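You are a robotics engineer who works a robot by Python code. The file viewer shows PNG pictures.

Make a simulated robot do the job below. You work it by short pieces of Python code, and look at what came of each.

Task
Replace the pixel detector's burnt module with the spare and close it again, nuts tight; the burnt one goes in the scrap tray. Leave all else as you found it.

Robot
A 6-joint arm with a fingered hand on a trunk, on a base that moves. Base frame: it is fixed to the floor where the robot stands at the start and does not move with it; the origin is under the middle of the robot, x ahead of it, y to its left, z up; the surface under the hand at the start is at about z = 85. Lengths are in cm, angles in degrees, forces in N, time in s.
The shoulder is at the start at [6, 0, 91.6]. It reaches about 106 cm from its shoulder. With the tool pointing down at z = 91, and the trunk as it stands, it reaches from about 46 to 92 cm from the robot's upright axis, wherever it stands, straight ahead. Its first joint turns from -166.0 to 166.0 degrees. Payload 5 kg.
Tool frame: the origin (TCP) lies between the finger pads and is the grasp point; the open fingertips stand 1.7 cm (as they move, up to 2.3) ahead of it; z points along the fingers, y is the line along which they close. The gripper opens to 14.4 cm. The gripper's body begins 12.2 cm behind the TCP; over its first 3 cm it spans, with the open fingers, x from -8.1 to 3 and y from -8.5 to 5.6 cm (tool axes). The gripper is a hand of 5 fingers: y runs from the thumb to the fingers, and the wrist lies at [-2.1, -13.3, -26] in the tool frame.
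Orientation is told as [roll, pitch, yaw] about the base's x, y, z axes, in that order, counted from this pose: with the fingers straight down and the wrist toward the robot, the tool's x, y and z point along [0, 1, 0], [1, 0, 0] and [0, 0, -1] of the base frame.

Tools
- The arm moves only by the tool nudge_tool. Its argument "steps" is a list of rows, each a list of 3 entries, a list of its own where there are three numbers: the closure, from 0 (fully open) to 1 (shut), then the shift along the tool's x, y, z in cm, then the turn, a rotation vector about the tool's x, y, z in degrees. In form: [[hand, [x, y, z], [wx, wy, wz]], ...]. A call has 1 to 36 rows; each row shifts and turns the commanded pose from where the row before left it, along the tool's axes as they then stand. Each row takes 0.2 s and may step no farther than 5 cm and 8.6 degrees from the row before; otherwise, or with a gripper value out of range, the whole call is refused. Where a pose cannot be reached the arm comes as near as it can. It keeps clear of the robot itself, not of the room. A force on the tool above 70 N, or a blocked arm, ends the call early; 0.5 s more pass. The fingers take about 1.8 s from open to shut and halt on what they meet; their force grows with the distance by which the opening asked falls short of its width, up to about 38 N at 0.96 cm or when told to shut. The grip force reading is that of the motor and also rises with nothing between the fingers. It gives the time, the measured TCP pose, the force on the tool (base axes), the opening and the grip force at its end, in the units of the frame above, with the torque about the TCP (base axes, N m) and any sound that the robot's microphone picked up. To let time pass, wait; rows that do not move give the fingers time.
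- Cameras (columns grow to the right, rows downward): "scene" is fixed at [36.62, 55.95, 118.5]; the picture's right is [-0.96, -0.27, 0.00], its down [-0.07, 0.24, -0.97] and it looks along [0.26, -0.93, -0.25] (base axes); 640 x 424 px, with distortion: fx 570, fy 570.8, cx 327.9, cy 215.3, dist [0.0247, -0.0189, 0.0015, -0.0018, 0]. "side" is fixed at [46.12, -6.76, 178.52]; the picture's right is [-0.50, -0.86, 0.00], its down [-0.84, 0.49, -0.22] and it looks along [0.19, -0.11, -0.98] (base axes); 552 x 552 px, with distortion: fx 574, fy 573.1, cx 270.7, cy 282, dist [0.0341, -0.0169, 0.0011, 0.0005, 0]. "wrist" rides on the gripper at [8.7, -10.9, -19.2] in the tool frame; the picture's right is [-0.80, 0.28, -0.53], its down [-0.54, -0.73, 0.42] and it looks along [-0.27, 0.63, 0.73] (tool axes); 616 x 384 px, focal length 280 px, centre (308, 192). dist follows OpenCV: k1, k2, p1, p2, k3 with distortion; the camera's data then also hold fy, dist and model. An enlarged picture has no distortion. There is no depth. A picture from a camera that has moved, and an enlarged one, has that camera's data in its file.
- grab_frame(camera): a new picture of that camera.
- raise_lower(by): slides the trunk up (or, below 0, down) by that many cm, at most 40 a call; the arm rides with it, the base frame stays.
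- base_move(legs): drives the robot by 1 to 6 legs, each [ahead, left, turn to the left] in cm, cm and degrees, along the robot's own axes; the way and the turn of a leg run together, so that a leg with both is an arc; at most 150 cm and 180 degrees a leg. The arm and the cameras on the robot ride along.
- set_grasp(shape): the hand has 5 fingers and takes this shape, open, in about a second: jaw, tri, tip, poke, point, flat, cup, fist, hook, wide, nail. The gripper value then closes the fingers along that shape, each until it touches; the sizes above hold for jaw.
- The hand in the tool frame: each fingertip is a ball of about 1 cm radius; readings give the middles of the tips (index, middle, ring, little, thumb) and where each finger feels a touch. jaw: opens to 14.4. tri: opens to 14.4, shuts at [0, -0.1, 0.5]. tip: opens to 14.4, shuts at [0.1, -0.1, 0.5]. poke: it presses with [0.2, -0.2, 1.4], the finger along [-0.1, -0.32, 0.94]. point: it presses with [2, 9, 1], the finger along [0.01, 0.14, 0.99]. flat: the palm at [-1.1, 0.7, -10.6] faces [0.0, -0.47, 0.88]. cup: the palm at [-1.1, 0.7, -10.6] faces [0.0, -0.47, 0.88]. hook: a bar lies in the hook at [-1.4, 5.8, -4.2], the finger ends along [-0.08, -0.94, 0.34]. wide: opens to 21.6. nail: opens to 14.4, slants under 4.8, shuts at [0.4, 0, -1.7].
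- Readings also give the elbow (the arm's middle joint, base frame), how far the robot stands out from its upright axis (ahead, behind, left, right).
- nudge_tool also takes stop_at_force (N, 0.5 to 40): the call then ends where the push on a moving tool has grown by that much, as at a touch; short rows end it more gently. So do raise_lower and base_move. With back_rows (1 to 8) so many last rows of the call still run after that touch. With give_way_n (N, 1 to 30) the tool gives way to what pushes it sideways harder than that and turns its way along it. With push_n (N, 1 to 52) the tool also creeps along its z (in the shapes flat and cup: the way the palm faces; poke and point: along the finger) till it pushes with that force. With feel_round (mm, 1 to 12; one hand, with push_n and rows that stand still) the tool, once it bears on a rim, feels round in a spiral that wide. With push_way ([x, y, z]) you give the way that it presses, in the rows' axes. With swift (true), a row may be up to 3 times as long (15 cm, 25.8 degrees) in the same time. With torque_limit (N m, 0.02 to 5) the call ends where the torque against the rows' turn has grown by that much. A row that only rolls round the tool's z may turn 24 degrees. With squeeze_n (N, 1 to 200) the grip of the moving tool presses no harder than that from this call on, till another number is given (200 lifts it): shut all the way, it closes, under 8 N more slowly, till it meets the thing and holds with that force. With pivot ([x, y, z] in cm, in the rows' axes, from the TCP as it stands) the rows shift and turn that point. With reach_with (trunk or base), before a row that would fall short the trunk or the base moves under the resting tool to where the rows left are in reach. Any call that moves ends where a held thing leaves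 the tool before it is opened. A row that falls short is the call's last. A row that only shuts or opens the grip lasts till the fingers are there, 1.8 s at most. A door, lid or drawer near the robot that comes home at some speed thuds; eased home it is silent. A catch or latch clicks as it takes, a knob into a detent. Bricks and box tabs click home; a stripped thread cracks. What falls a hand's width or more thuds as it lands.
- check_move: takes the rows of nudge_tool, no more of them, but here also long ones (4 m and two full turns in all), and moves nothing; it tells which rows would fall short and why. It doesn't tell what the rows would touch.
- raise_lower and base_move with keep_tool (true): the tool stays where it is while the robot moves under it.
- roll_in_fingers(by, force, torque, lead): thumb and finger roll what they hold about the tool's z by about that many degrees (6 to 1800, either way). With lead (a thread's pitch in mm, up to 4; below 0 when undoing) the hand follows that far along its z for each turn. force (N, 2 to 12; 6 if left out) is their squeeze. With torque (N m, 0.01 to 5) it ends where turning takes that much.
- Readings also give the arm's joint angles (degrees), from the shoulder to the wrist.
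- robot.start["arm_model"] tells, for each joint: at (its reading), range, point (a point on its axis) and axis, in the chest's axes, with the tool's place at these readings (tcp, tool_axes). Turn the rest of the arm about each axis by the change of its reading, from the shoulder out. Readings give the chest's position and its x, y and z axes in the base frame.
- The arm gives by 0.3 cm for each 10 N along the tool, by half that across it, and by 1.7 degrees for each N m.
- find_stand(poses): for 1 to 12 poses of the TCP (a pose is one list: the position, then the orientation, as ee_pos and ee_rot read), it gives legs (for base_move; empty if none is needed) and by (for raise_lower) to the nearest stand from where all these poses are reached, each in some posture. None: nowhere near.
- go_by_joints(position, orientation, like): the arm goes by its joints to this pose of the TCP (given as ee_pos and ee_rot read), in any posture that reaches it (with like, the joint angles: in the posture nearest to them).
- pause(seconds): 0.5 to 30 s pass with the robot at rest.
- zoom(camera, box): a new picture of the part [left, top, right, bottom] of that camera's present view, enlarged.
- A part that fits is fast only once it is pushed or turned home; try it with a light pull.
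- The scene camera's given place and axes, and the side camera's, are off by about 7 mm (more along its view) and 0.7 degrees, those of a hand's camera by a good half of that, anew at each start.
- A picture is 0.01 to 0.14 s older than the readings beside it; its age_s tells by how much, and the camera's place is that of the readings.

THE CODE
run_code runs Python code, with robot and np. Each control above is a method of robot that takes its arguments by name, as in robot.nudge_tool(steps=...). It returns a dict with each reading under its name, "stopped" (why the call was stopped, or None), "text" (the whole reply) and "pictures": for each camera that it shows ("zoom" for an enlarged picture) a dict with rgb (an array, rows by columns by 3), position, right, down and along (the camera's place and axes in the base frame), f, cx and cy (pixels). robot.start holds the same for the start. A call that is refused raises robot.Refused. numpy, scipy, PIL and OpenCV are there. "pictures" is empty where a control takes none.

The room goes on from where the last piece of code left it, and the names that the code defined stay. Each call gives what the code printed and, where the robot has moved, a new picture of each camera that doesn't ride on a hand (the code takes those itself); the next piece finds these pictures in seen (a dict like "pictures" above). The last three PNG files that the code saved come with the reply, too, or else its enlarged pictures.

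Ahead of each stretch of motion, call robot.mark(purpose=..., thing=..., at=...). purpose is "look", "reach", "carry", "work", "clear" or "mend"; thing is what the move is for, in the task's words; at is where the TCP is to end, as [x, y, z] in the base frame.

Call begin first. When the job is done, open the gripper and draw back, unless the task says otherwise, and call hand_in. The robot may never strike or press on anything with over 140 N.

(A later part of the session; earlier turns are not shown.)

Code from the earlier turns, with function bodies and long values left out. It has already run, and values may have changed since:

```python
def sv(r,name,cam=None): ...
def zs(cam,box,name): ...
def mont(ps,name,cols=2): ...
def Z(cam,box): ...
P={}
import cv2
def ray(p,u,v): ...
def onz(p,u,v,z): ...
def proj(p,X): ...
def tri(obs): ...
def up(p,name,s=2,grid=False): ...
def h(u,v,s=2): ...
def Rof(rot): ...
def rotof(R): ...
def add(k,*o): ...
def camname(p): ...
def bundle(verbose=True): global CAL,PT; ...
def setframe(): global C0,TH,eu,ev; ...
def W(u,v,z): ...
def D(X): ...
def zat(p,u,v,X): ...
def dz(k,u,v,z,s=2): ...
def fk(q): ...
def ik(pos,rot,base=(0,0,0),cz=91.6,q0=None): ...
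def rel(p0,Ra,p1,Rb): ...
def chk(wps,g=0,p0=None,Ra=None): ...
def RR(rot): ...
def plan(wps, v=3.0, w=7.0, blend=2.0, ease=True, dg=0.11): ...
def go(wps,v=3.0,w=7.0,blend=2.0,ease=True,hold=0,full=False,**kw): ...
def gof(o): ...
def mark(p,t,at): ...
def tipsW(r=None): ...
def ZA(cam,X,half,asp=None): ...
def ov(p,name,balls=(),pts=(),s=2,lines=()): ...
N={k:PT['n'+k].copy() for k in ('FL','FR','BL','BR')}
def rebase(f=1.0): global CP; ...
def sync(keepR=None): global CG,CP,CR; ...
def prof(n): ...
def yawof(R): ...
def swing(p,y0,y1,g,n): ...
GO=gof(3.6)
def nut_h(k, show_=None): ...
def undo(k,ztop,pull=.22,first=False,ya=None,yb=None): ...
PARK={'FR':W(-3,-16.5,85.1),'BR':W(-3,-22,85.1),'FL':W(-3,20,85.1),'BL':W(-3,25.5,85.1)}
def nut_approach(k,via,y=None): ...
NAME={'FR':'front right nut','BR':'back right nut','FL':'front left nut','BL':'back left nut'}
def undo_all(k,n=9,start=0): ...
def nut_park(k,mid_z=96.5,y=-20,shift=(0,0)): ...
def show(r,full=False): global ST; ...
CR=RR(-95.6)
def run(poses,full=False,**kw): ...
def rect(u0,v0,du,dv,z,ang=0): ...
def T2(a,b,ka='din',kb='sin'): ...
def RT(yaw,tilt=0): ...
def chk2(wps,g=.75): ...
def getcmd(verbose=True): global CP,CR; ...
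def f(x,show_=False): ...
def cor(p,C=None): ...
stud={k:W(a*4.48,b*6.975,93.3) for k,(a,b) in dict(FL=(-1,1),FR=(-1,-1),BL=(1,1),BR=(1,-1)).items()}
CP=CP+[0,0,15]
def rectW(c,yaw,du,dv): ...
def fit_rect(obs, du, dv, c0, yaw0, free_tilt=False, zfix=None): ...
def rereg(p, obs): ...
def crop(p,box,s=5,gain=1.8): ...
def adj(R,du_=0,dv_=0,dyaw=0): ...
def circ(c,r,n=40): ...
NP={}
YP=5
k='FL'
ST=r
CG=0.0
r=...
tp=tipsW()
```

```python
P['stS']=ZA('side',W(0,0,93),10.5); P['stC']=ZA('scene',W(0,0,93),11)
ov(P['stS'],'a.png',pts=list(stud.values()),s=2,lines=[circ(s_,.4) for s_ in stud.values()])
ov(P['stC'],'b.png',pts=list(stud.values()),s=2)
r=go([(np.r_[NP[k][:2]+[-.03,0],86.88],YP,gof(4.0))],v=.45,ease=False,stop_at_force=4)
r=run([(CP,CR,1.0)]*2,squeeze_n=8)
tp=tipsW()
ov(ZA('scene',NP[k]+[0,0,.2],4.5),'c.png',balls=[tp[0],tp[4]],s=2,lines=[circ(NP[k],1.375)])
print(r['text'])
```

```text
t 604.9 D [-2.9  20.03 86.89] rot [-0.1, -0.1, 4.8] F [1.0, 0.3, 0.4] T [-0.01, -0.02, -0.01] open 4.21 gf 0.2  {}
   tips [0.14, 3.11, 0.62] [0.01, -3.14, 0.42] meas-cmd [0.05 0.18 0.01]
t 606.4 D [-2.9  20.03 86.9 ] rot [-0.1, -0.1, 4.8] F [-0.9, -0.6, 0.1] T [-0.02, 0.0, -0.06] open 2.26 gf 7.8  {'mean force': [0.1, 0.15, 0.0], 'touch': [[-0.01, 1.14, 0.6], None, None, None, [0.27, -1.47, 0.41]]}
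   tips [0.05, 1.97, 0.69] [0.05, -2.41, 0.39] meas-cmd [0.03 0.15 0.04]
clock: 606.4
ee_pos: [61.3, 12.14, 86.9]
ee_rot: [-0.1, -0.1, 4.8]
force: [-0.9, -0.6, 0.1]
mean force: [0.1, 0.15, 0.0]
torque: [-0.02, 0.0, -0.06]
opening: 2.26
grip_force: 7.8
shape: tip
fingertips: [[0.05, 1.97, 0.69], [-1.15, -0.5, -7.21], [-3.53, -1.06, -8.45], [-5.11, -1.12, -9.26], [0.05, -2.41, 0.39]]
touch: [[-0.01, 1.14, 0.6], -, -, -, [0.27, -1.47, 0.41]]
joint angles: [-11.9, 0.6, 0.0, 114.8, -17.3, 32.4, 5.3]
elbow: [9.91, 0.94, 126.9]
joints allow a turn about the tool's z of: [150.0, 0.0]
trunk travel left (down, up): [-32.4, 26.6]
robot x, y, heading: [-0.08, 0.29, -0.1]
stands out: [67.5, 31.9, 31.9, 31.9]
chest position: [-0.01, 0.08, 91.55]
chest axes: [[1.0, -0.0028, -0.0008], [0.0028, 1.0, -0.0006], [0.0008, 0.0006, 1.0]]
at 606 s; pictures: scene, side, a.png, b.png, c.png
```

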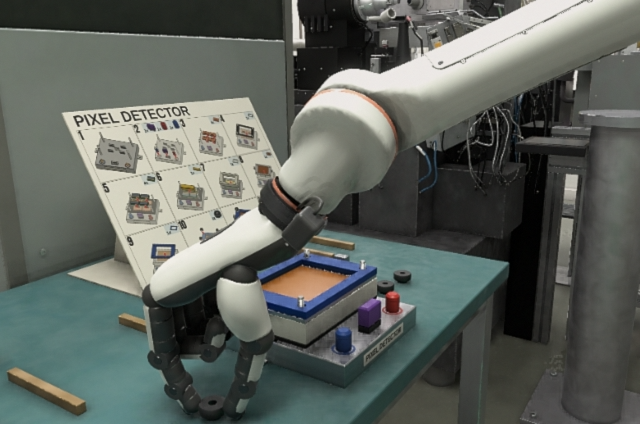

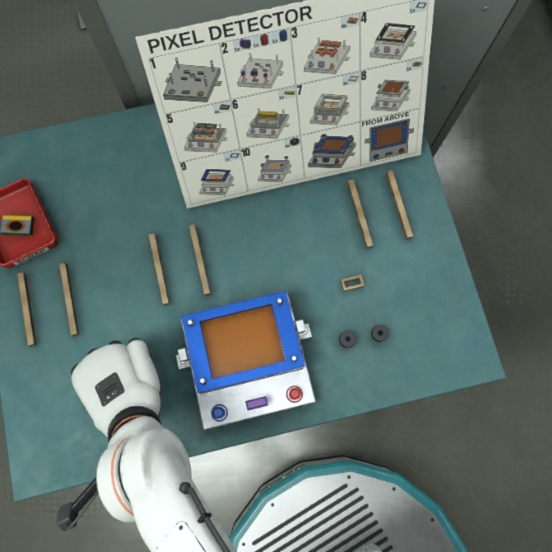

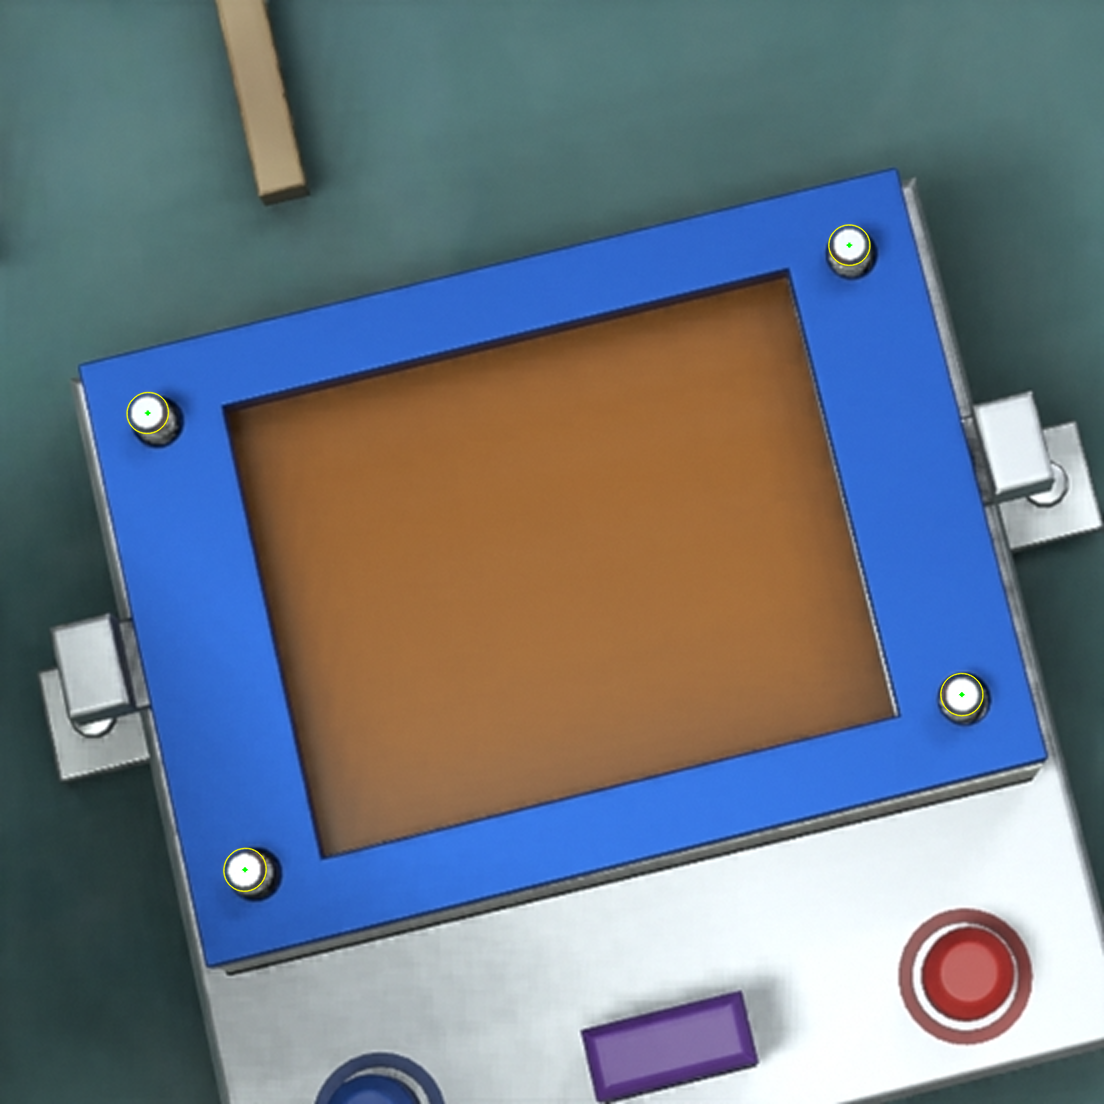

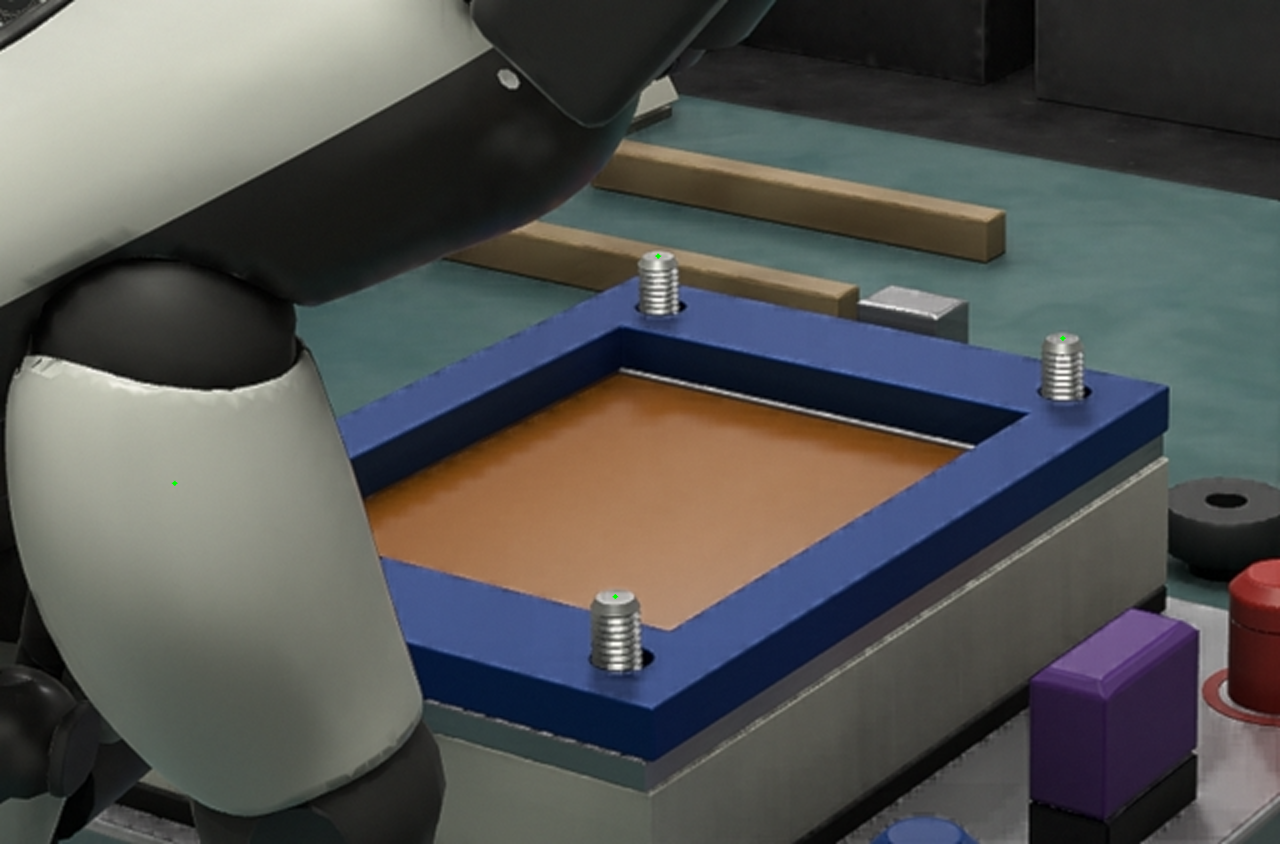

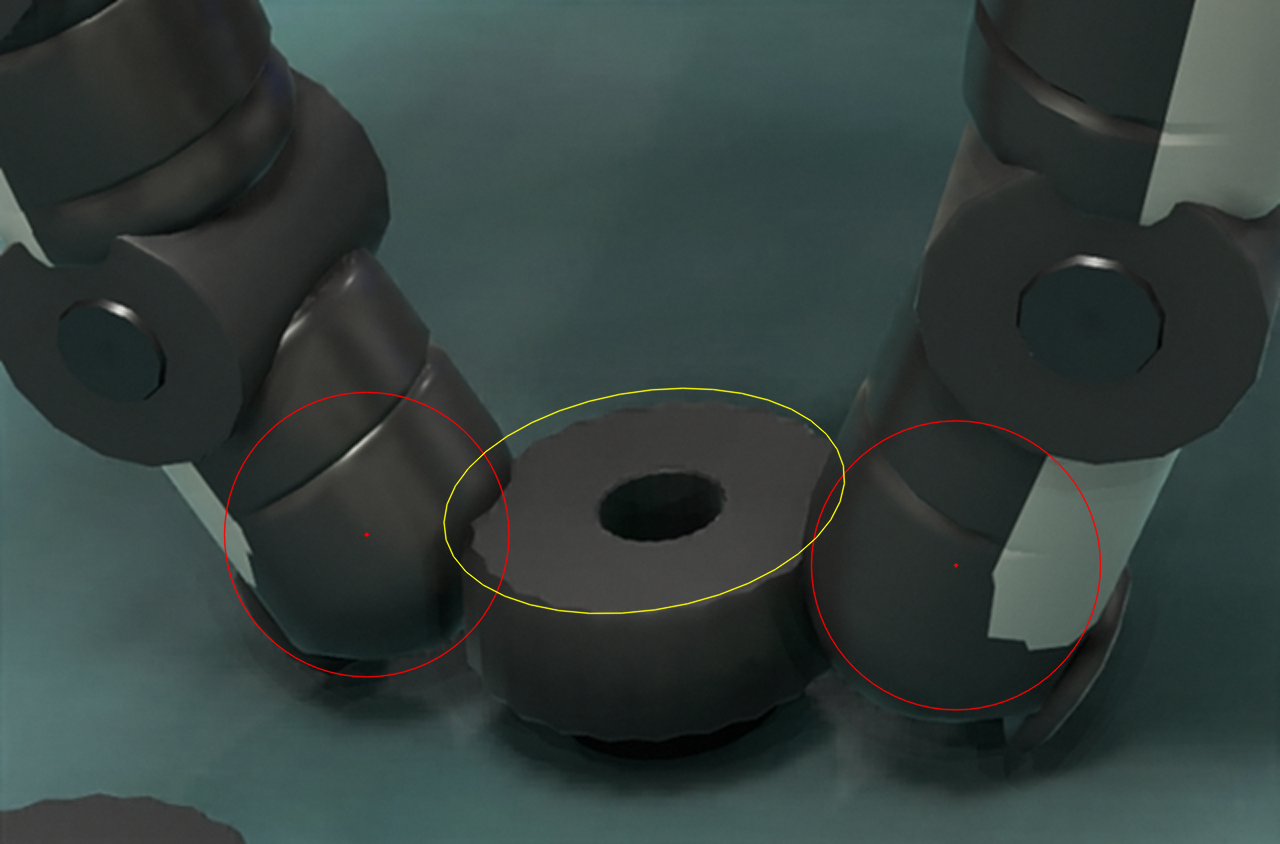

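```python
k='FL'
mark('carry',NAME[k],[*stud[k][:2],94.5])
def over(k,off,z,y=75): 
    return np.r_[(stud[k]-RR(y)@np.r_[off,0])[:2],z]
off=np.array([-.05,-.18])
p0=CP.copy()
r=go([(p0+[0,0,2.5],YP+2,1),(W(-3.2,17.5,95.5),35,1),(over(k,off,97.6)+.0*ev,72,1),(over(k,off,95.6),75,1)],v=2.0,w=7,blend=2.5)
def look(k,tag):
    P[tag+'c']=ZA('scene',stud[k]+[0,0,1.0],3.6); P[tag+'w']=ZA('wrist',stud[k]+[0,0,1.0],4.5)
    c=np.r_[stud[k][:2],ST['ee_pos'][2]-.3]
    L=[circ(c,1.375),circ(c,.43),circ(stud[k],.33)]
    ov(P[tag+'c'],'a.png',pts=[stud[k],c],s=2,lines=L); ov(P[tag+'w'],'b.png',pts=[stud[k],c],s=2,lines=L)
look(k,'h')
```

```text
Traceback (most recent call last):
  File "code88", line 7, in <module>
    r=go([(p0+[0,0,2.5],YP+2,1),(W(-3.2,17.5,95.5),35,1),(over(k,off,97.6)+.0*ev,72,1),(over(k,off,95.6),75,1)],v=2.0,w=7,blend=2.5)
                                                          ~~~~~~~~~~~~~~~~^~~~~~
ValueError: operands could not be broadcast together with shapes (3,) (2,)
at 606 s; pictures: none, as the robot has not moved
```

```python
r=go([(p0+[0,0,2.5],YP+2,1),(W(-3.2,17.5,95.5),35,1),(over(k,off,97.6),72,1),(over(k,off,95.6),75,1)],v=2.0,w=7,blend=2.5)
def look(k,tag):
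    P[tag+'c']=ZA('scene',stud[k]+[0,0,1.0],3.6); P[tag+'w']=ZA('wrist',stud[k]+[0,0,1.0],4.5)
    c=np.r_[stud[k][:2],ST['ee_pos'][2]-.3]
    L=[circ(c,1.375),circ(c,.43),circ(stud[k],.33)]
    ov(P[tag+'c'],'a.png',pts=[stud[k],c],s=2,lines=L); ov(P[tag+'w'],'b.png',pts=[stud[k],c],s=2,lines=L)
look(k,'h')
```

```text
t 609.7 D [-4.52  7.08 95.65] rot [0.2, 0.0, 75.1] F [-1.1, -0.6, -1.1] T [-0.03, -0.01, 0.0] open 2.15 gf 8.0  {'touch': [[-0.07, 1.24, 0.64], None, None, None, [0.19, -1.54, 0.46]]}
   tips [0.05, 1.97, 0.69] [0.02, -2.42, 0.36] meas-cmd [-0.01 -0.08  0.05]
at 610 s; pictures: scene, side, a.png, b.png
```

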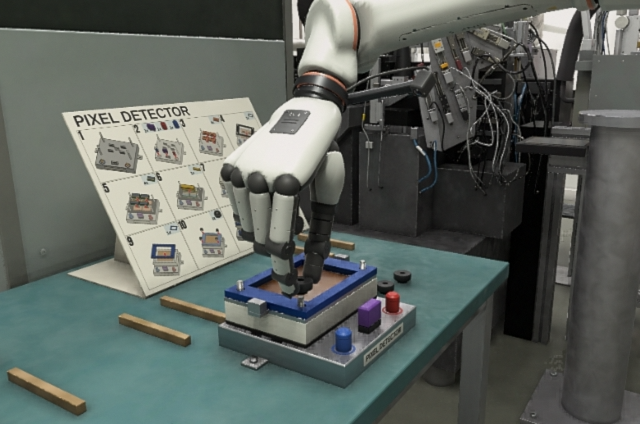

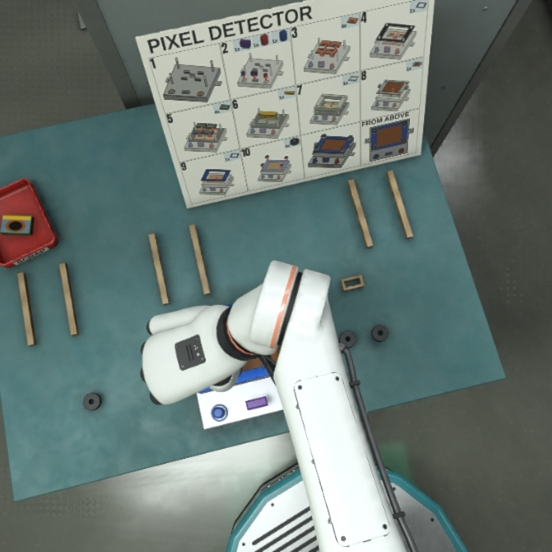

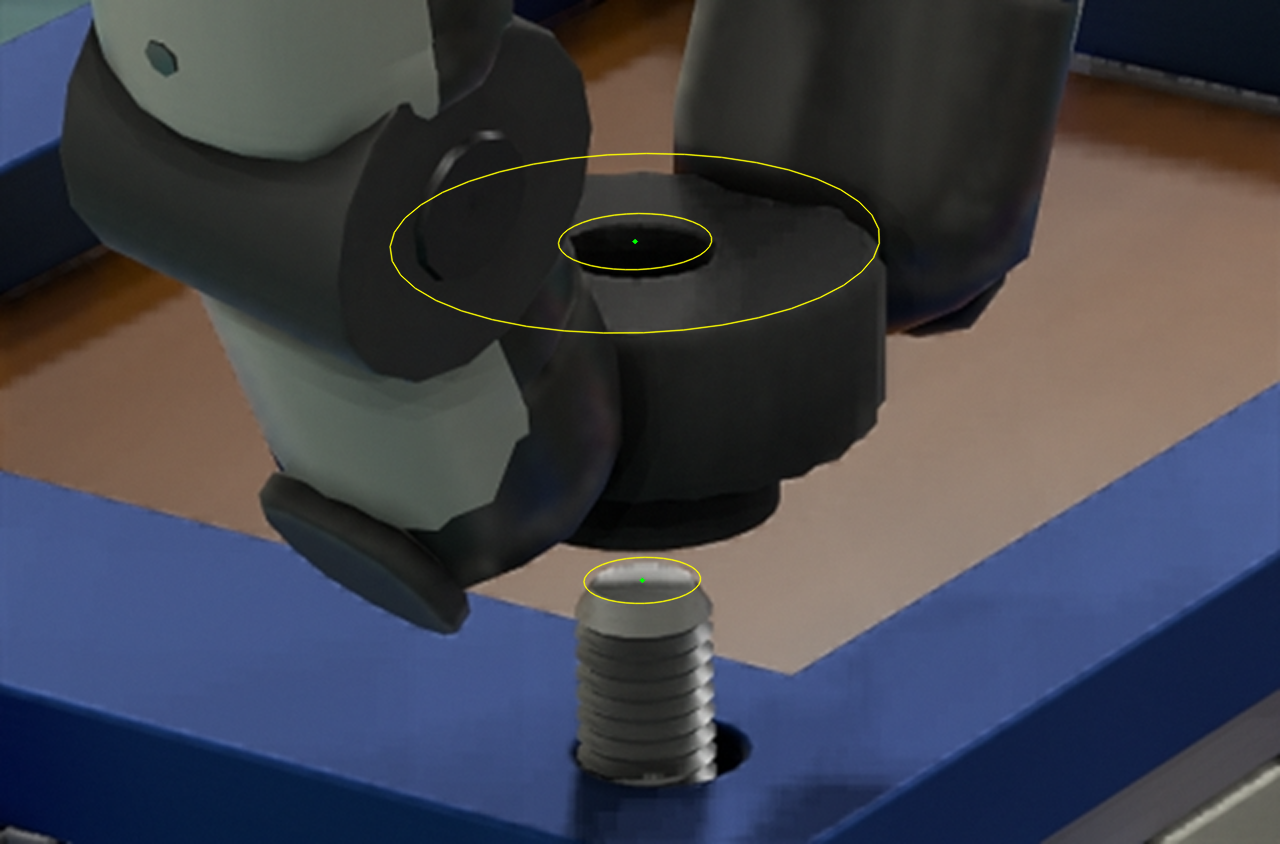

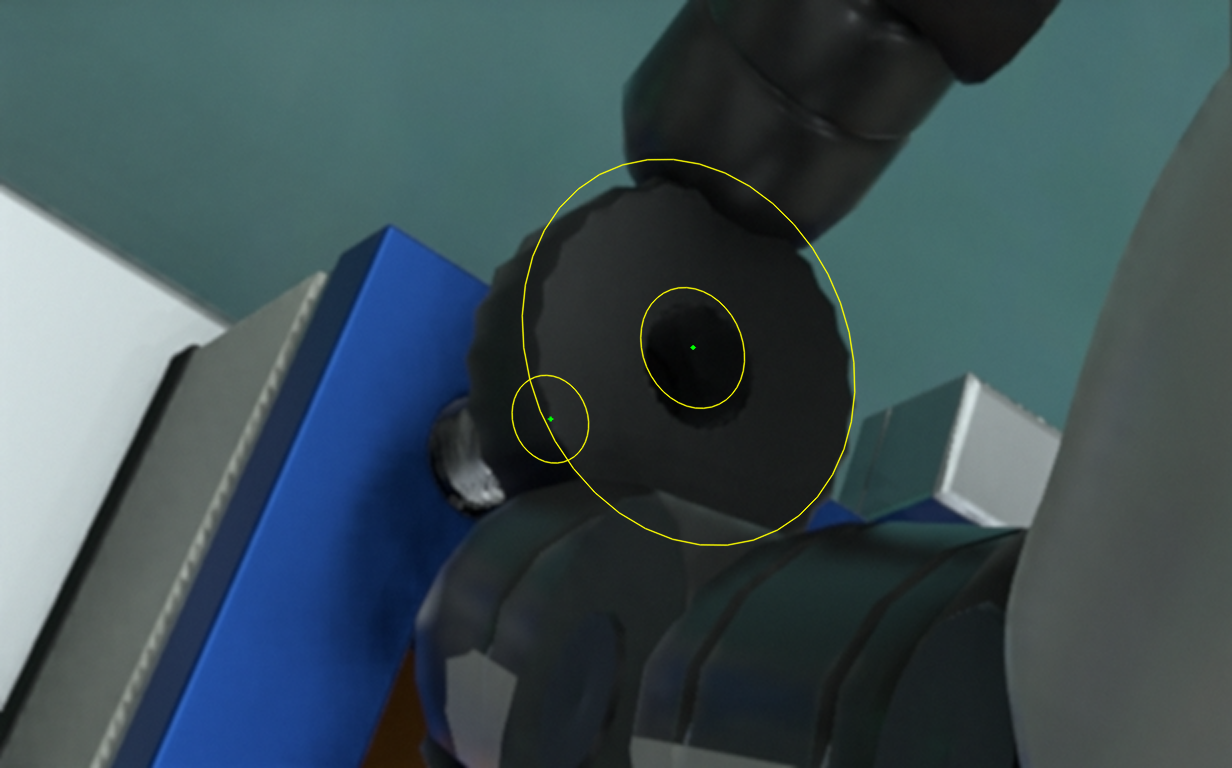

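```python
def two(tag,a,b):
    return tri([(cor(P[tag+'c']),h(*a,2)),(cor(P[tag+'w']),h(*b,2))])
try:
    X=two('h',(641,251),(699,366)); print(X)
except Exception as e: print(e)
# frame corner (front-left top) in both pictures as a check of the wrist camera
print(D(onz(cor(P['hw']),*h(389,226,2),92.22)), D(onz(cor(P['stS']),*h(207,966,2),92.22)))
for z in (95.25,95.3,95.35,95.4):
    print(z,D(onz(cor(P['hw']),*h(699,366,2),z))-D(stud[k]),D(onz(cor(P['hc']),*h(641,251,2),z))-D(stud[k]))
```

```text
ray() missing 1 required positional argument: 'v'
[-5.92  8.21 92.22] [-6.    8.16 92.22]
95.25 [ 0.14 -0.04  1.95] [ 0.03 -0.1   1.95]
95.3 [ 0.12 -0.07  2.  ] [-0.04  0.    2.  ]
95.35 [ 0.1  -0.1   2.05] [-0.12  0.11  2.05]
95.4 [ 0.07 -0.13  2.1 ] [-0.19  0.21  2.1 ]
at 610 s; pictures: none, as the robot has not moved
```

```python
dW=lambda du,dv,dz=0: W(du,dv,dz)-W(0,0,0)
p=CP+dW(-.03,.09)
r=go([(np.r_[p[:2],95.3],75,1),(np.r_[p[:2],94.42],75,1)],v=.2,ease=False,blend=.1,stop_at_force=3)
print(CP,r['stopped'])
look(k,'h')
```

```text
(commanded pose taken from the reading)
t 611.7 D [-4.59  7.2  94.55] rot [0.2, 0.1, 75.0] F [-1.4, -1.4, 0.8] T [-0.03, 0.01, -0.02] open 2.16 gf 7.3 STOP stopped in row 6: the force on the tool changed by as much as was aske {'touch': [[-0.11, 1.1, 0.56], None, None, None, [0.16, -1.44, 0.55]]}
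   tips [0.05, 1.97, 0.69] [0.02, -2.42, 0.36] meas-cmd [0. 0. 0.]
[55.98  0.33 94.47] stopped in row 6: the force on the tool changed by as much as was asked; the commanded pose now lies on the row's line, as far along as the tool got
at 612 s; pictures: scene, side, a.png, b.png
```

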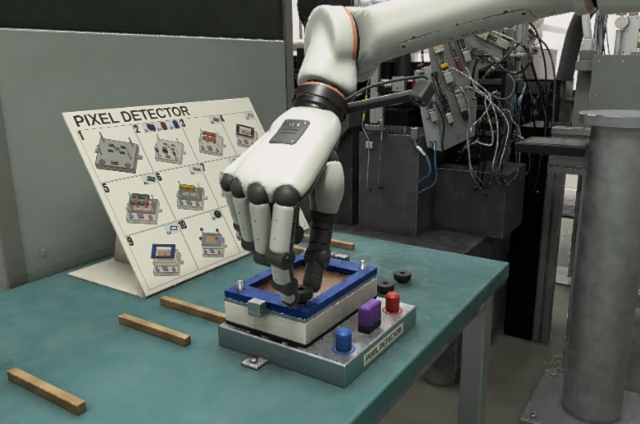

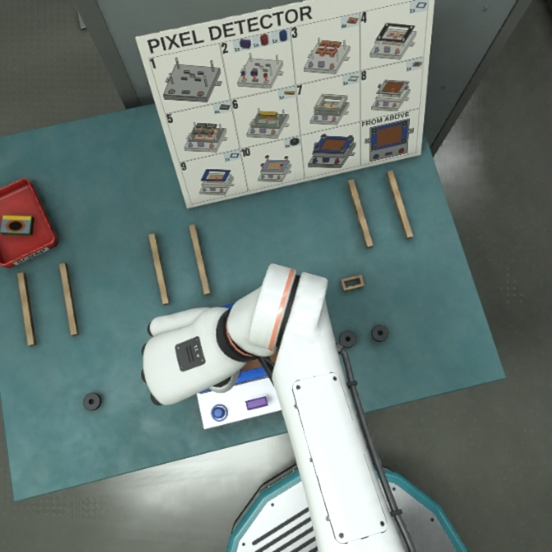

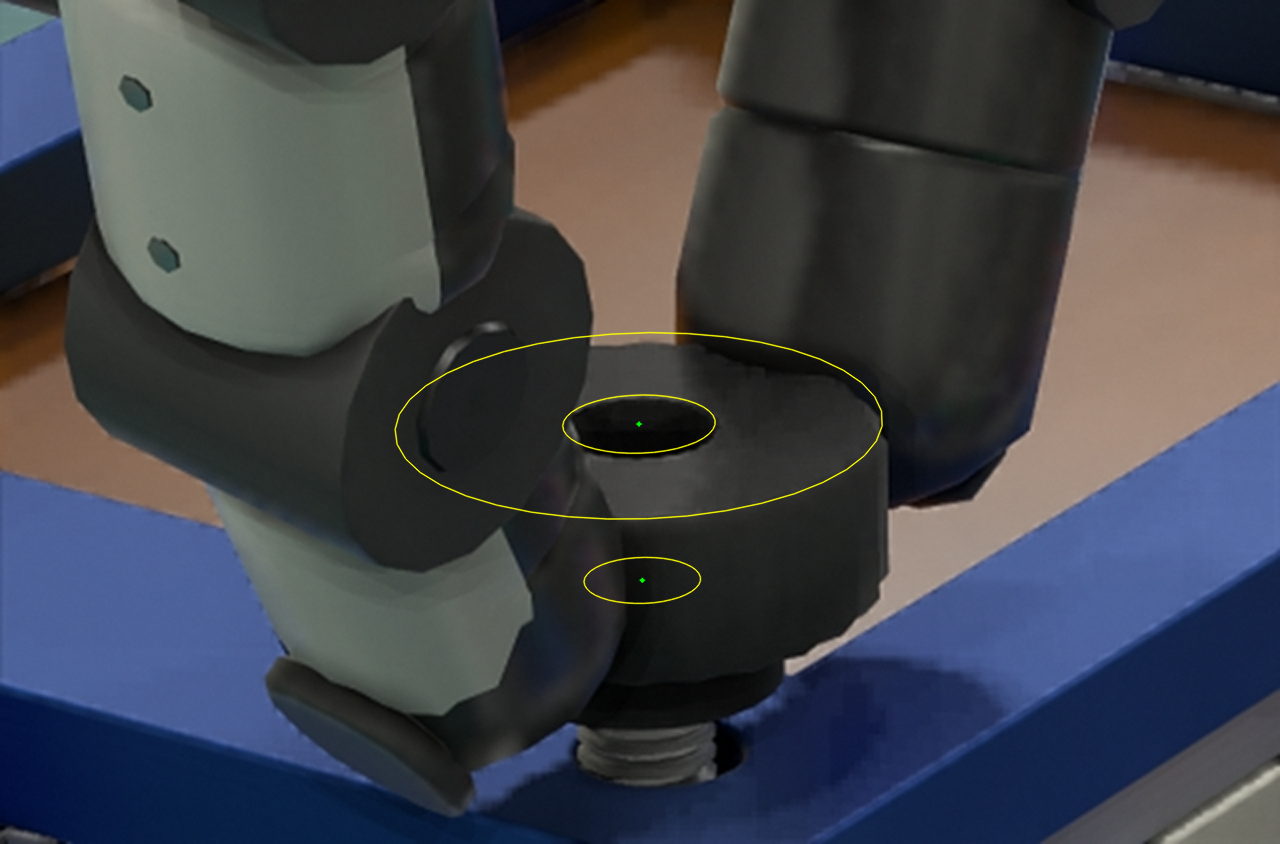

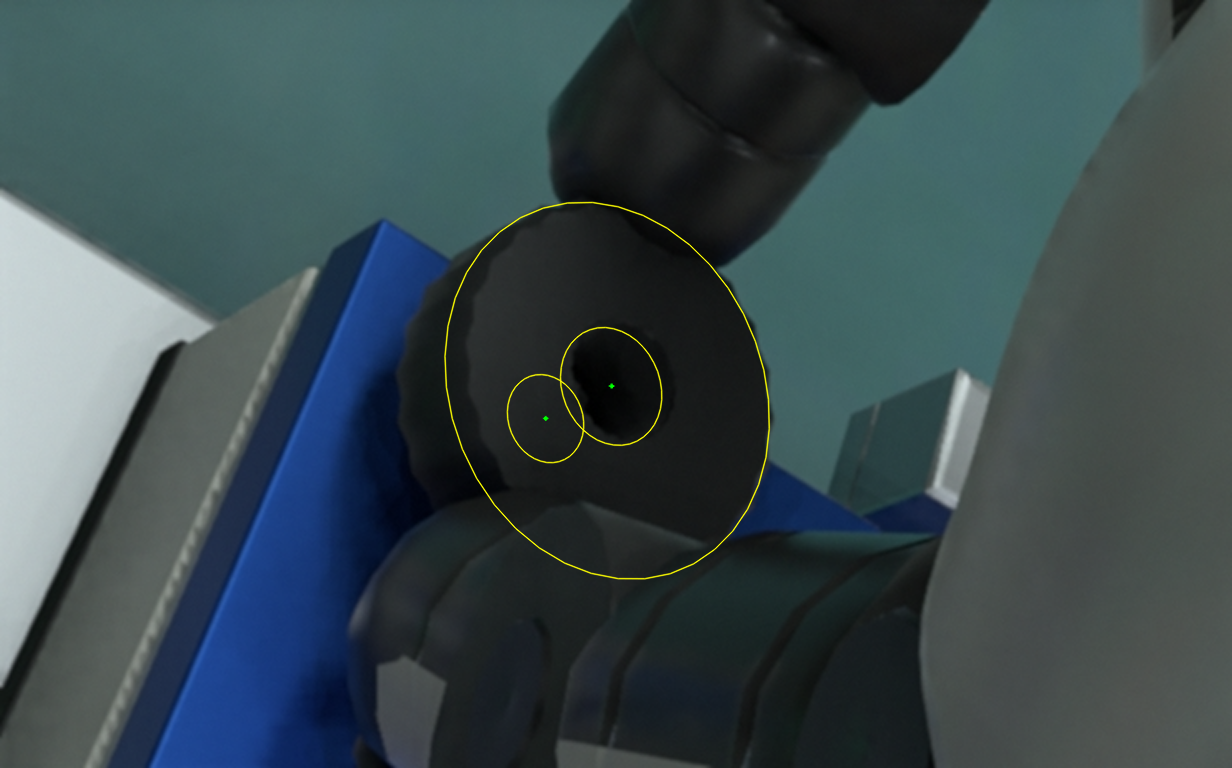

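```python
def nut_top(k,save=None):
    # height of the nut's top from its dark hole in the scene camera
    p=ZA('scene',stud[k]+[0,0,.6],3.0); q=cor(p)
    g=cv2.GaussianBlur(p['rgb'].astype(np.float32).mean(2),(0,0),1.2)
    best=[]
    for z in np.arange(93.5,94.6,.005):
        c=np.r_[stud[k][:2],z]
        def samp(r):
            uv=np.array([proj(q,X) for X in circ(c,r,25)[:-1]],np.float32)
            return cv2.remap(g,uv[None,:,0],uv[None,:,1],cv2.INTER_LINEAR)[0]
        a=samp(.34); b=samp(.54)
        best.append((np.mean(np.clip((b-a)/(b+a+1),-.6,.6)),z))
    s,z=max(best)
    if save:
        c=np.r_[stud[k][:2],z]; ov(p,save,s=2,lines=[circ(c,.44),circ(c,1.375)])
    return round(z,3),round(float(s),2)
print(nut_top(k))
mark('work',NAME[k],[*stud[k][:2],94.2])
def turn(k,y0,y1,z0,z1,off=(0,0),n=None,g=1.0):
    n=n or int(np.ceil(abs(y1-y0)/15+1.6))
    return [(over(k,np.array(off,float),z0+(z1-z0)*t,y0+(y1-y0)*t),RR(y0+(y1-y0)*t),g) for t in prof(n)]
r=run(turn(k,75,-95,94.45,94.38,off=(-.03,-.19)),squeeze_n=8,torque_limit=.25)
print(r['stopped'],nut_top(k,'a.png'))
```

```text
(np.float64(94.2), 0.49)
t 614.9 D [-4.32  7.   94.47] rot [0.5, -0.2, -94.8] F [-0.7, 1.4, 1.4] T [-0.01, 0.02, -0.01] open 2.16 gf 8.3  {'touch': [[-0.12, 1.19, 0.58], None, None, None, [0.14, -1.51, 0.38]]}
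   tips [0.05, 1.97, 0.69] [-0.12, -2.28, 0.46] meas-cmd [0.15 0.17 0.09]
None (np.float64(94.14), 0.22)
at 615 s; pictures: scene, side, a.png
```

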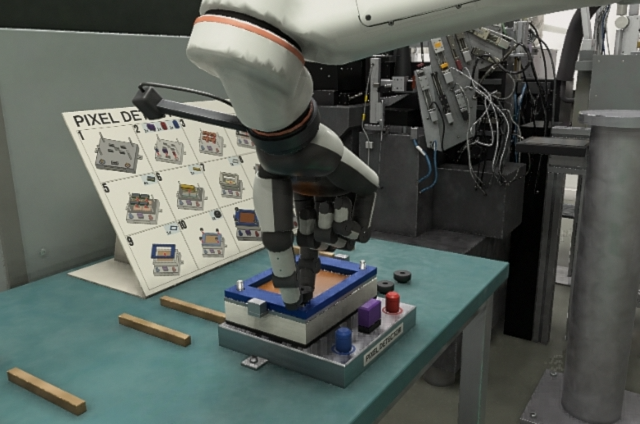

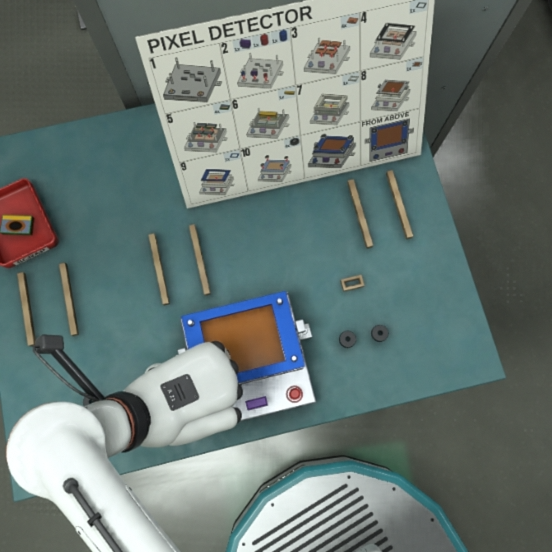

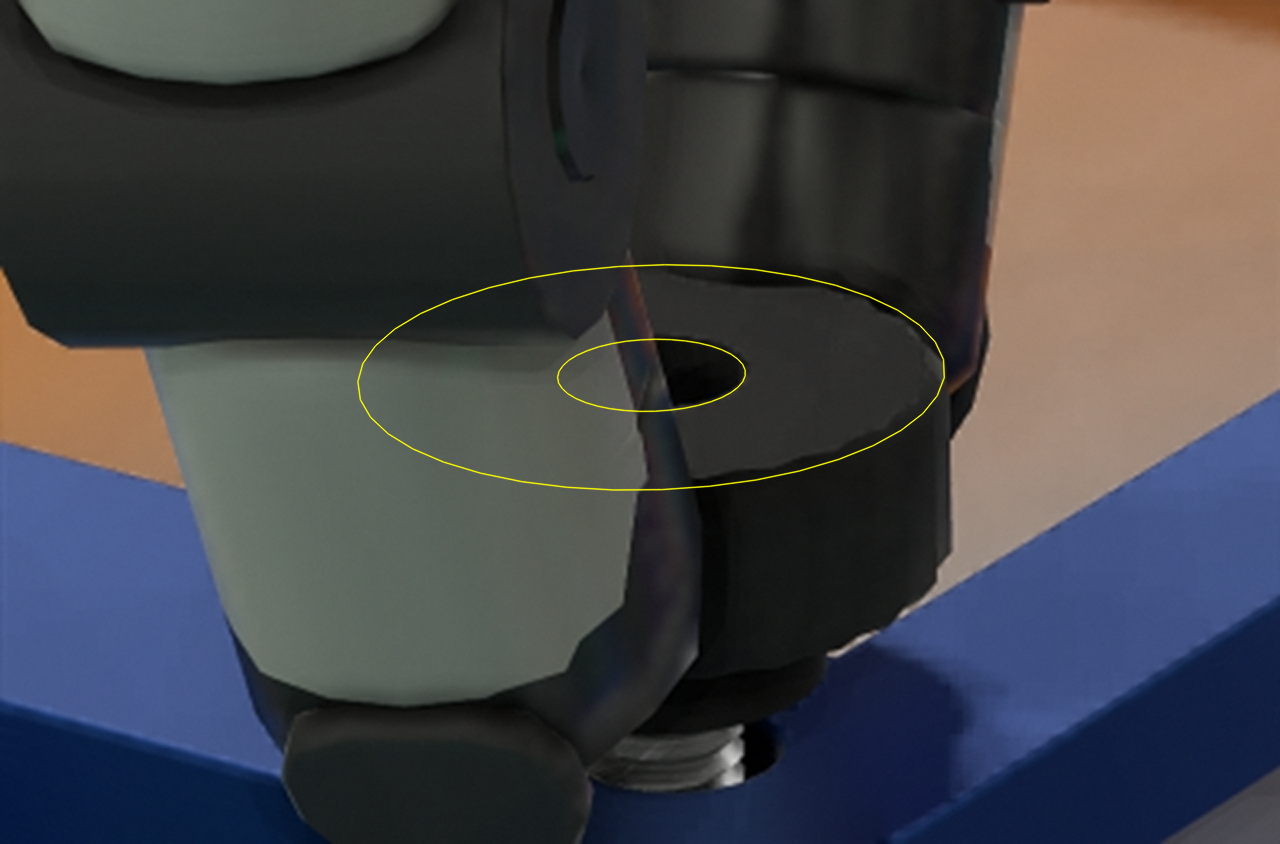

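```python
OFF=(0.02,-.08)
def stroke(k,top,y1=-95,y0=75,tl=.12,sq=8,off=OFF):
    z0=max(top+.27,94.16); z1=max(z0-.06*(y0-y1)/170,94.14); yc=yawof(CR)
    ps=[(CP,CR,GO)] if CG>GO+.02 else []
    nb=max(4,int(np.ceil(abs(yc-y0)/21+1.6)))
    ps+=turn(k,yc,y0,CP[2],z0,off,nb,GO)
    ps+=[(ps[-1][0],ps[-1][1],1.0)]+turn(k,y0,y1,z0,z1,off)
    return run(ps,squeeze_n=sq,torque_limit=tl)
top=94.14
for i in range(2,8):
    r=stroke(k,top); t=nut_top(k,'a.png'); top-=.059
    print(i,'expected %.2f'%top,t,r['stopped'])
    if r['stopped'] or abs(t[0]-top)>.08: break
```

```text
t 623.3 D [-4.69  6.97 94.19] rot [0.4, 0.1, -94.9] F [-1.5, 2.5, 1.3] T [0.02, -0.03, 0.06] open 2.57 gf 7.6  {'touch': [[0.09, 1.3, 0.52], None, None, None, [-0.16, -1.37, 0.47]]}
   tips [0.12, 2.0, 0.56] [0.0, -2.33, 0.35] meas-cmd [-0.17  0.14 -0.16]
2 expected 94.08 (np.float64(94.09), 0.22) None
t 631.6 D [-4.55  6.92 94.4 ] rot [0.2, 0.1, -94.9] F [-1.9, 1.0, -0.2] T [0.01, 0.04, 0.01] open 1.94 gf 8.0  {'touch': [[-0.05, 1.36, 0.63], None, None, None, [-0.02, -1.24, 0.55]]}
   tips [0.04, 1.96, 0.68] [-0.12, -2.23, 0.55] meas-cmd [-0.06  0.05  0.11]
3 expected 94.02 (np.float64(94.05), 0.16) None
t 639.7 D [-4.55  7.02 94.3 ] rot [0.4, -0.1, -94.9] F [2.1, 0.9, 1.6] T [-0.06, 0.0, 0.03] open 1.89 gf 8.1  {'touch': [[-0.09, 1.32, 0.59], None, None, None, [0.18, -1.4, 0.51]]}
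   tips [-0.06, 2.13, 0.55] [0.11, -2.21, 0.49] meas-cmd [-0.03  0.15  0.07]
4 expected 93.96 (np.float64(93.965), 0.21) None
t 648.3 D [-4.61  6.88 94.11] rot [0.3, 0.1, -94.8] F [0.8, 1.8, 0.9] T [-0.01, 0.02, -0.01] open 2.72 gf 7.8  {'touch': [[0.17, 1.33, 0.53], None, None, None, [-0.01, -1.46, 0.44]]}
   tips [0.16, 2.09, 0.5] [-0.03, -2.33, 0.31] meas-cmd [-0.12  0.03 -0.06]
5 expected 93.90 (np.float64(93.955), 0.18) None
t 656.1 D [-4.62  6.96 94.1 ] rot [0.6, 0.0, -94.9] F [-2.2, 0.9, 0.4] T [0.01, -0.03, 0.02] open 2.13 gf 7.9  {'touch': [[0.15, 1.2, 0.49], None, None, None, [-0.1, -1.25, 0.41]]}
   tips [0.15, 1.93, 0.5] [-0.06, -2.21, 0.37] meas-cmd [-0.11  0.11 -0.04]
6 expected 93.85 (np.float64(93.845), 0.14) None
t 664.6 D [-4.47  6.91 94.09] rot [0.1, -0.2, -95.1] F [-1.0, -0.9, -0.4] T [-0.02, -0.01, 0.03] open 2.32 gf 8.7  {'touch': [[-0.12, 1.21, 0.62], None, None, None, [0.07, -1.3, 0.38]]}
   tips [0.15, 1.94, 0.62] [-0.03, -2.28, 0.44] meas-cmd [ 0.02  0.02 -0.05]
7 expected 93.79 (np.float64(93.795), 0.16) None
at 665 s; pictures: scene, side, a.png
```

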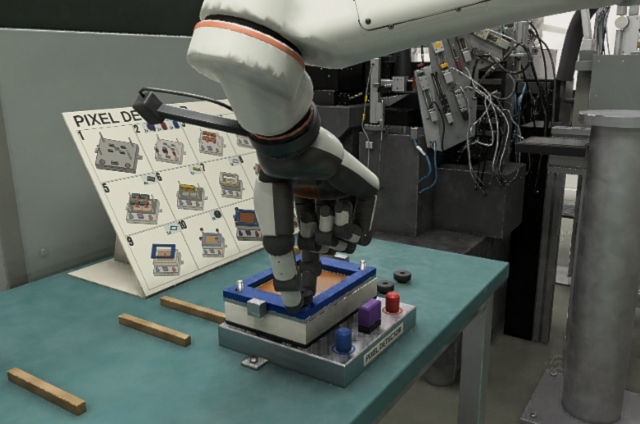

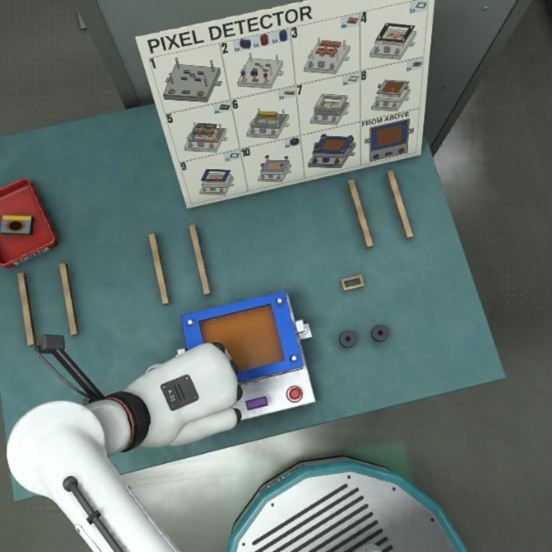

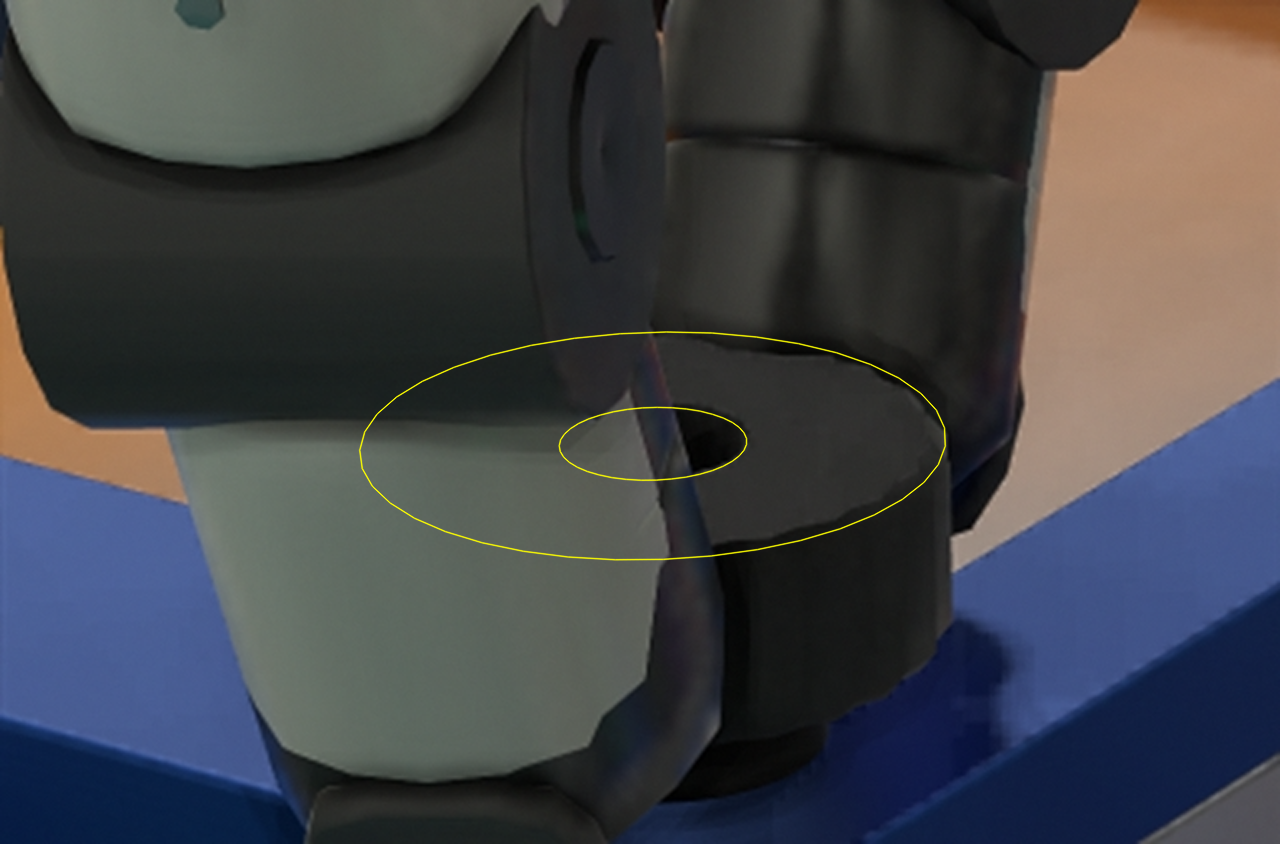

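```python
def stroke(k,top,y1=-95,y0=75,tl=.12,sq=8,off=OFF,dy=15):
    z0=max(top+.27,94.16); z1=max(z0-.06*(y0-y1)/170,94.14); yc=yawof(CR)
    ps=[(CP,CR,GO)] if CG>GO+.02 else []
    nb=max(4,int(np.ceil(abs(yc-y0)/21+1.6)))
    ps+=turn(k,yc,y0,CP[2],z0,off,nb,GO)
    ps+=[(ps[-1][0],ps[-1][1],1.0)]+turn(k,y0,y1,z0,z1,off,int(np.ceil(abs(y1-y0)/dy+1.6)))
    return run(ps,squeeze_n=sq,torque_limit=tl)
r=stroke(k,93.79); print(8,nut_top(k,'a.png'),r['stopped'])
if not r['stopped']:
    r=stroke(k,93.73,dy=9); print(9,nut_top(k,'a.png'),r['stopped'])
print(r['text'])
```

```text
t 673.0 D [-4.48  6.89 94.13] rot [0.2, 0.1, -95.0] F [-2.4, 1.3, 0.2] T [-0.01, 0.0, 0.03] open 2.28 gf 7.7  {'touch': [[0.07, 1.23, 0.58], None, None, None, [0.03, -1.58, 0.48]]}
   tips [0.15, 1.94, 0.62] [0.03, -2.37, 0.36] meas-cmd [ 0.   -0.   -0.01]
8 (np.float64(93.725), 0.21) None
t 682.4 D [-4.5   6.99 94.09] rot [0.7, -0.2, -94.7] F [-3.6, -1.2, -0.5] T [0.0, 0.0, 0.07] open 2.03 gf 8.6  {'touch': [[-0.03, 1.27, 0.56], None, None, None, [-0.02, -1.31, 0.45]]}
   tips [0.15, 1.94, 0.62] [-0.09, -2.23, 0.36] meas-cmd [ 0.01  0.1  -0.05]
9 (np.float64(93.68), 0.25) None
clock: 682.4
ee_pos: [56.0, 0.12, 94.09]
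ee_rot: [0.7, -0.2, -94.7]
force: [-3.6, -1.2, -0.5]
torque: [0.0, 0.0, 0.07]
opening: 2.03
grip_force: 8.6
shape: tip
fingertips: [[0.15, 1.94, 0.62], [-1.15, -0.26, -8.44], [-3.61, -0.63, -9.32], [-5.33, -0.69, -10.01], [-0.09, -2.23, 0.36]]
touch: [[-0.03, 1.27, 0.56], -, -, -, [-0.02, -1.31, 0.45]]
joint angles: [-15.8, 9.6, 0.0, 93.8, -70.4, 110.3, 79.0]
elbow: [15.16, 2.59, 125.9]
joints allow a turn about the tool's z of: [50.0, -210.0]
trunk travel left (down, up): [-32.5, 26.5]
robot x, y, heading: [-0.08, 0.29, -0.1]
stands out: [67.4, 31.9, 31.9, 31.9]
chest position: [-0.01, 0.08, 91.56]
chest axes: [[1.0, -0.0028, -0.0007], [0.0028, 1.0, -0.0006], [0.0007, 0.0006, 1.0]]
at 682 s; pictures: scene, side, a.png
```

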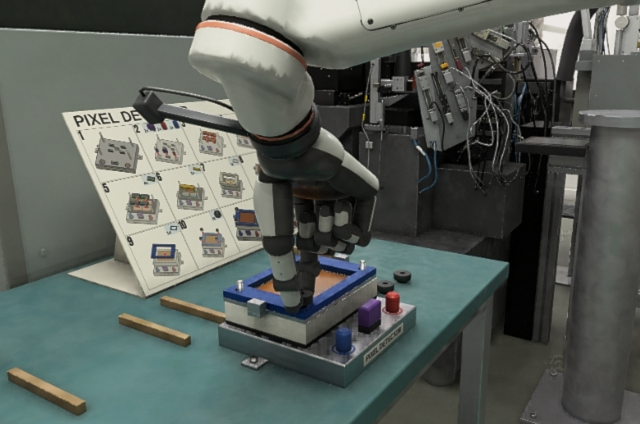

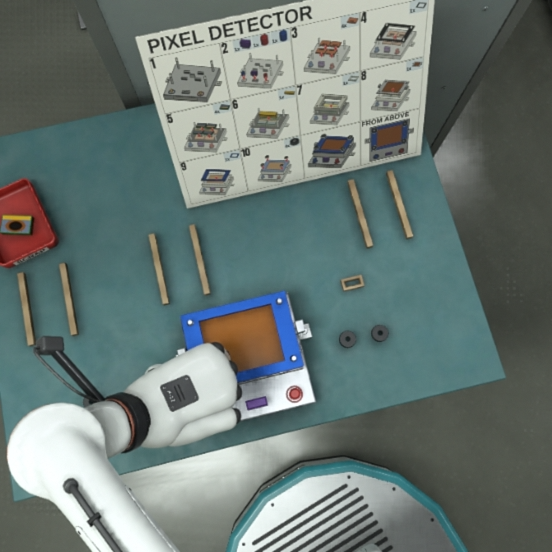

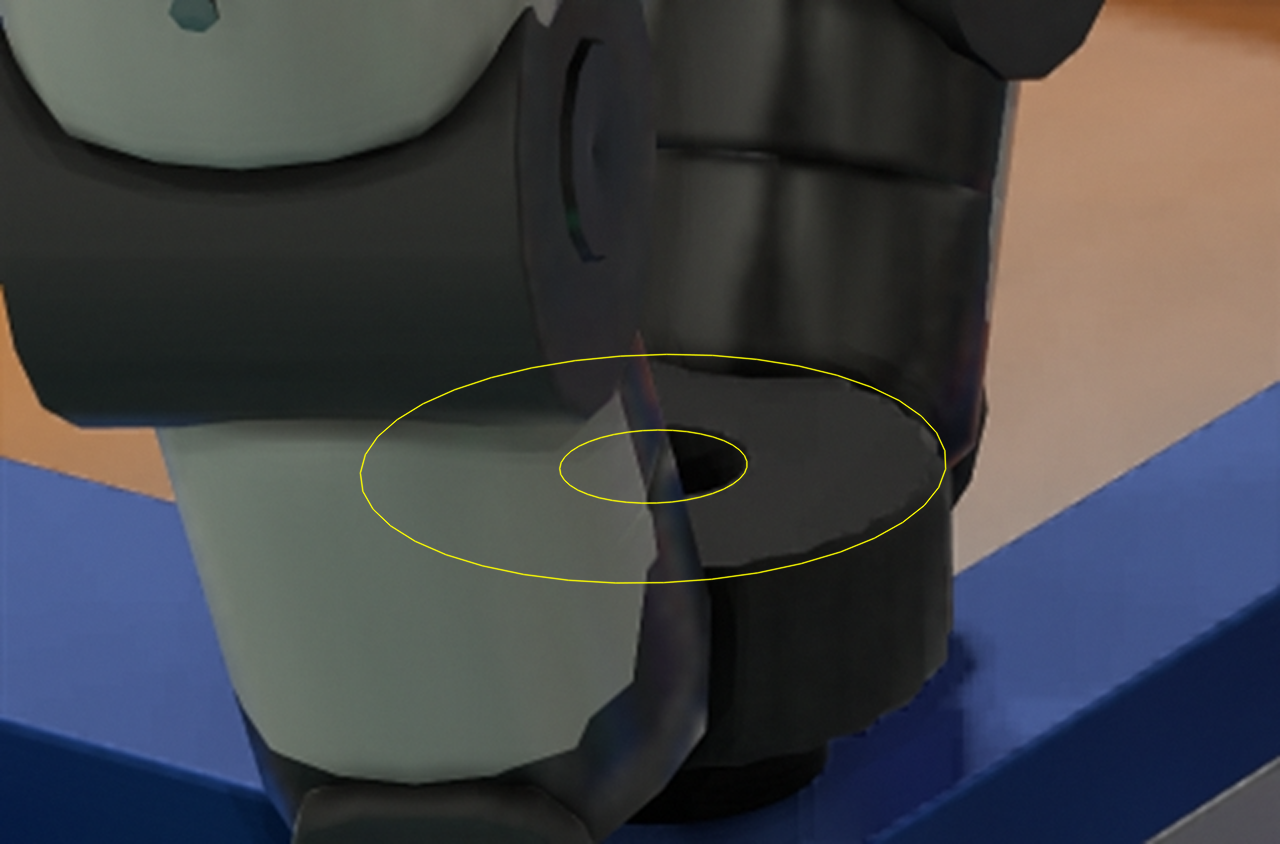

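```python
g=robot.grab_frame(camera='wrist'); print([x for x in g.keys()]); print(g['text'][:300])
ts=[]
for i in range(3):
    q=robot.pause(seconds=.5); ts.append(q['torque']); print(q['torque'],q['mean force'] if 'mean force' in q else q['force'])
P['k0']=ZA('wrist',N[k],3); ov(P['k0'],'a.png',s=2)
P['k0c']=ZA('scene',N[k]-[0,0,.7],3); ov(P['k0c'],'b.png',s=2)
```

```text
['stopped', 'text', 'taken', 'pictures']
taken
[-0.02, 0.0, 0.07] [-2.53, 0.18, -0.01]
[0.03, 0.01, 0.07] [-2.95, 0.5, 0.36]
[0.05, 0.02, 0.08] [-2.91, 0.53, 0.17]
at 684 s; pictures: scene, side, a.png, b.png
```

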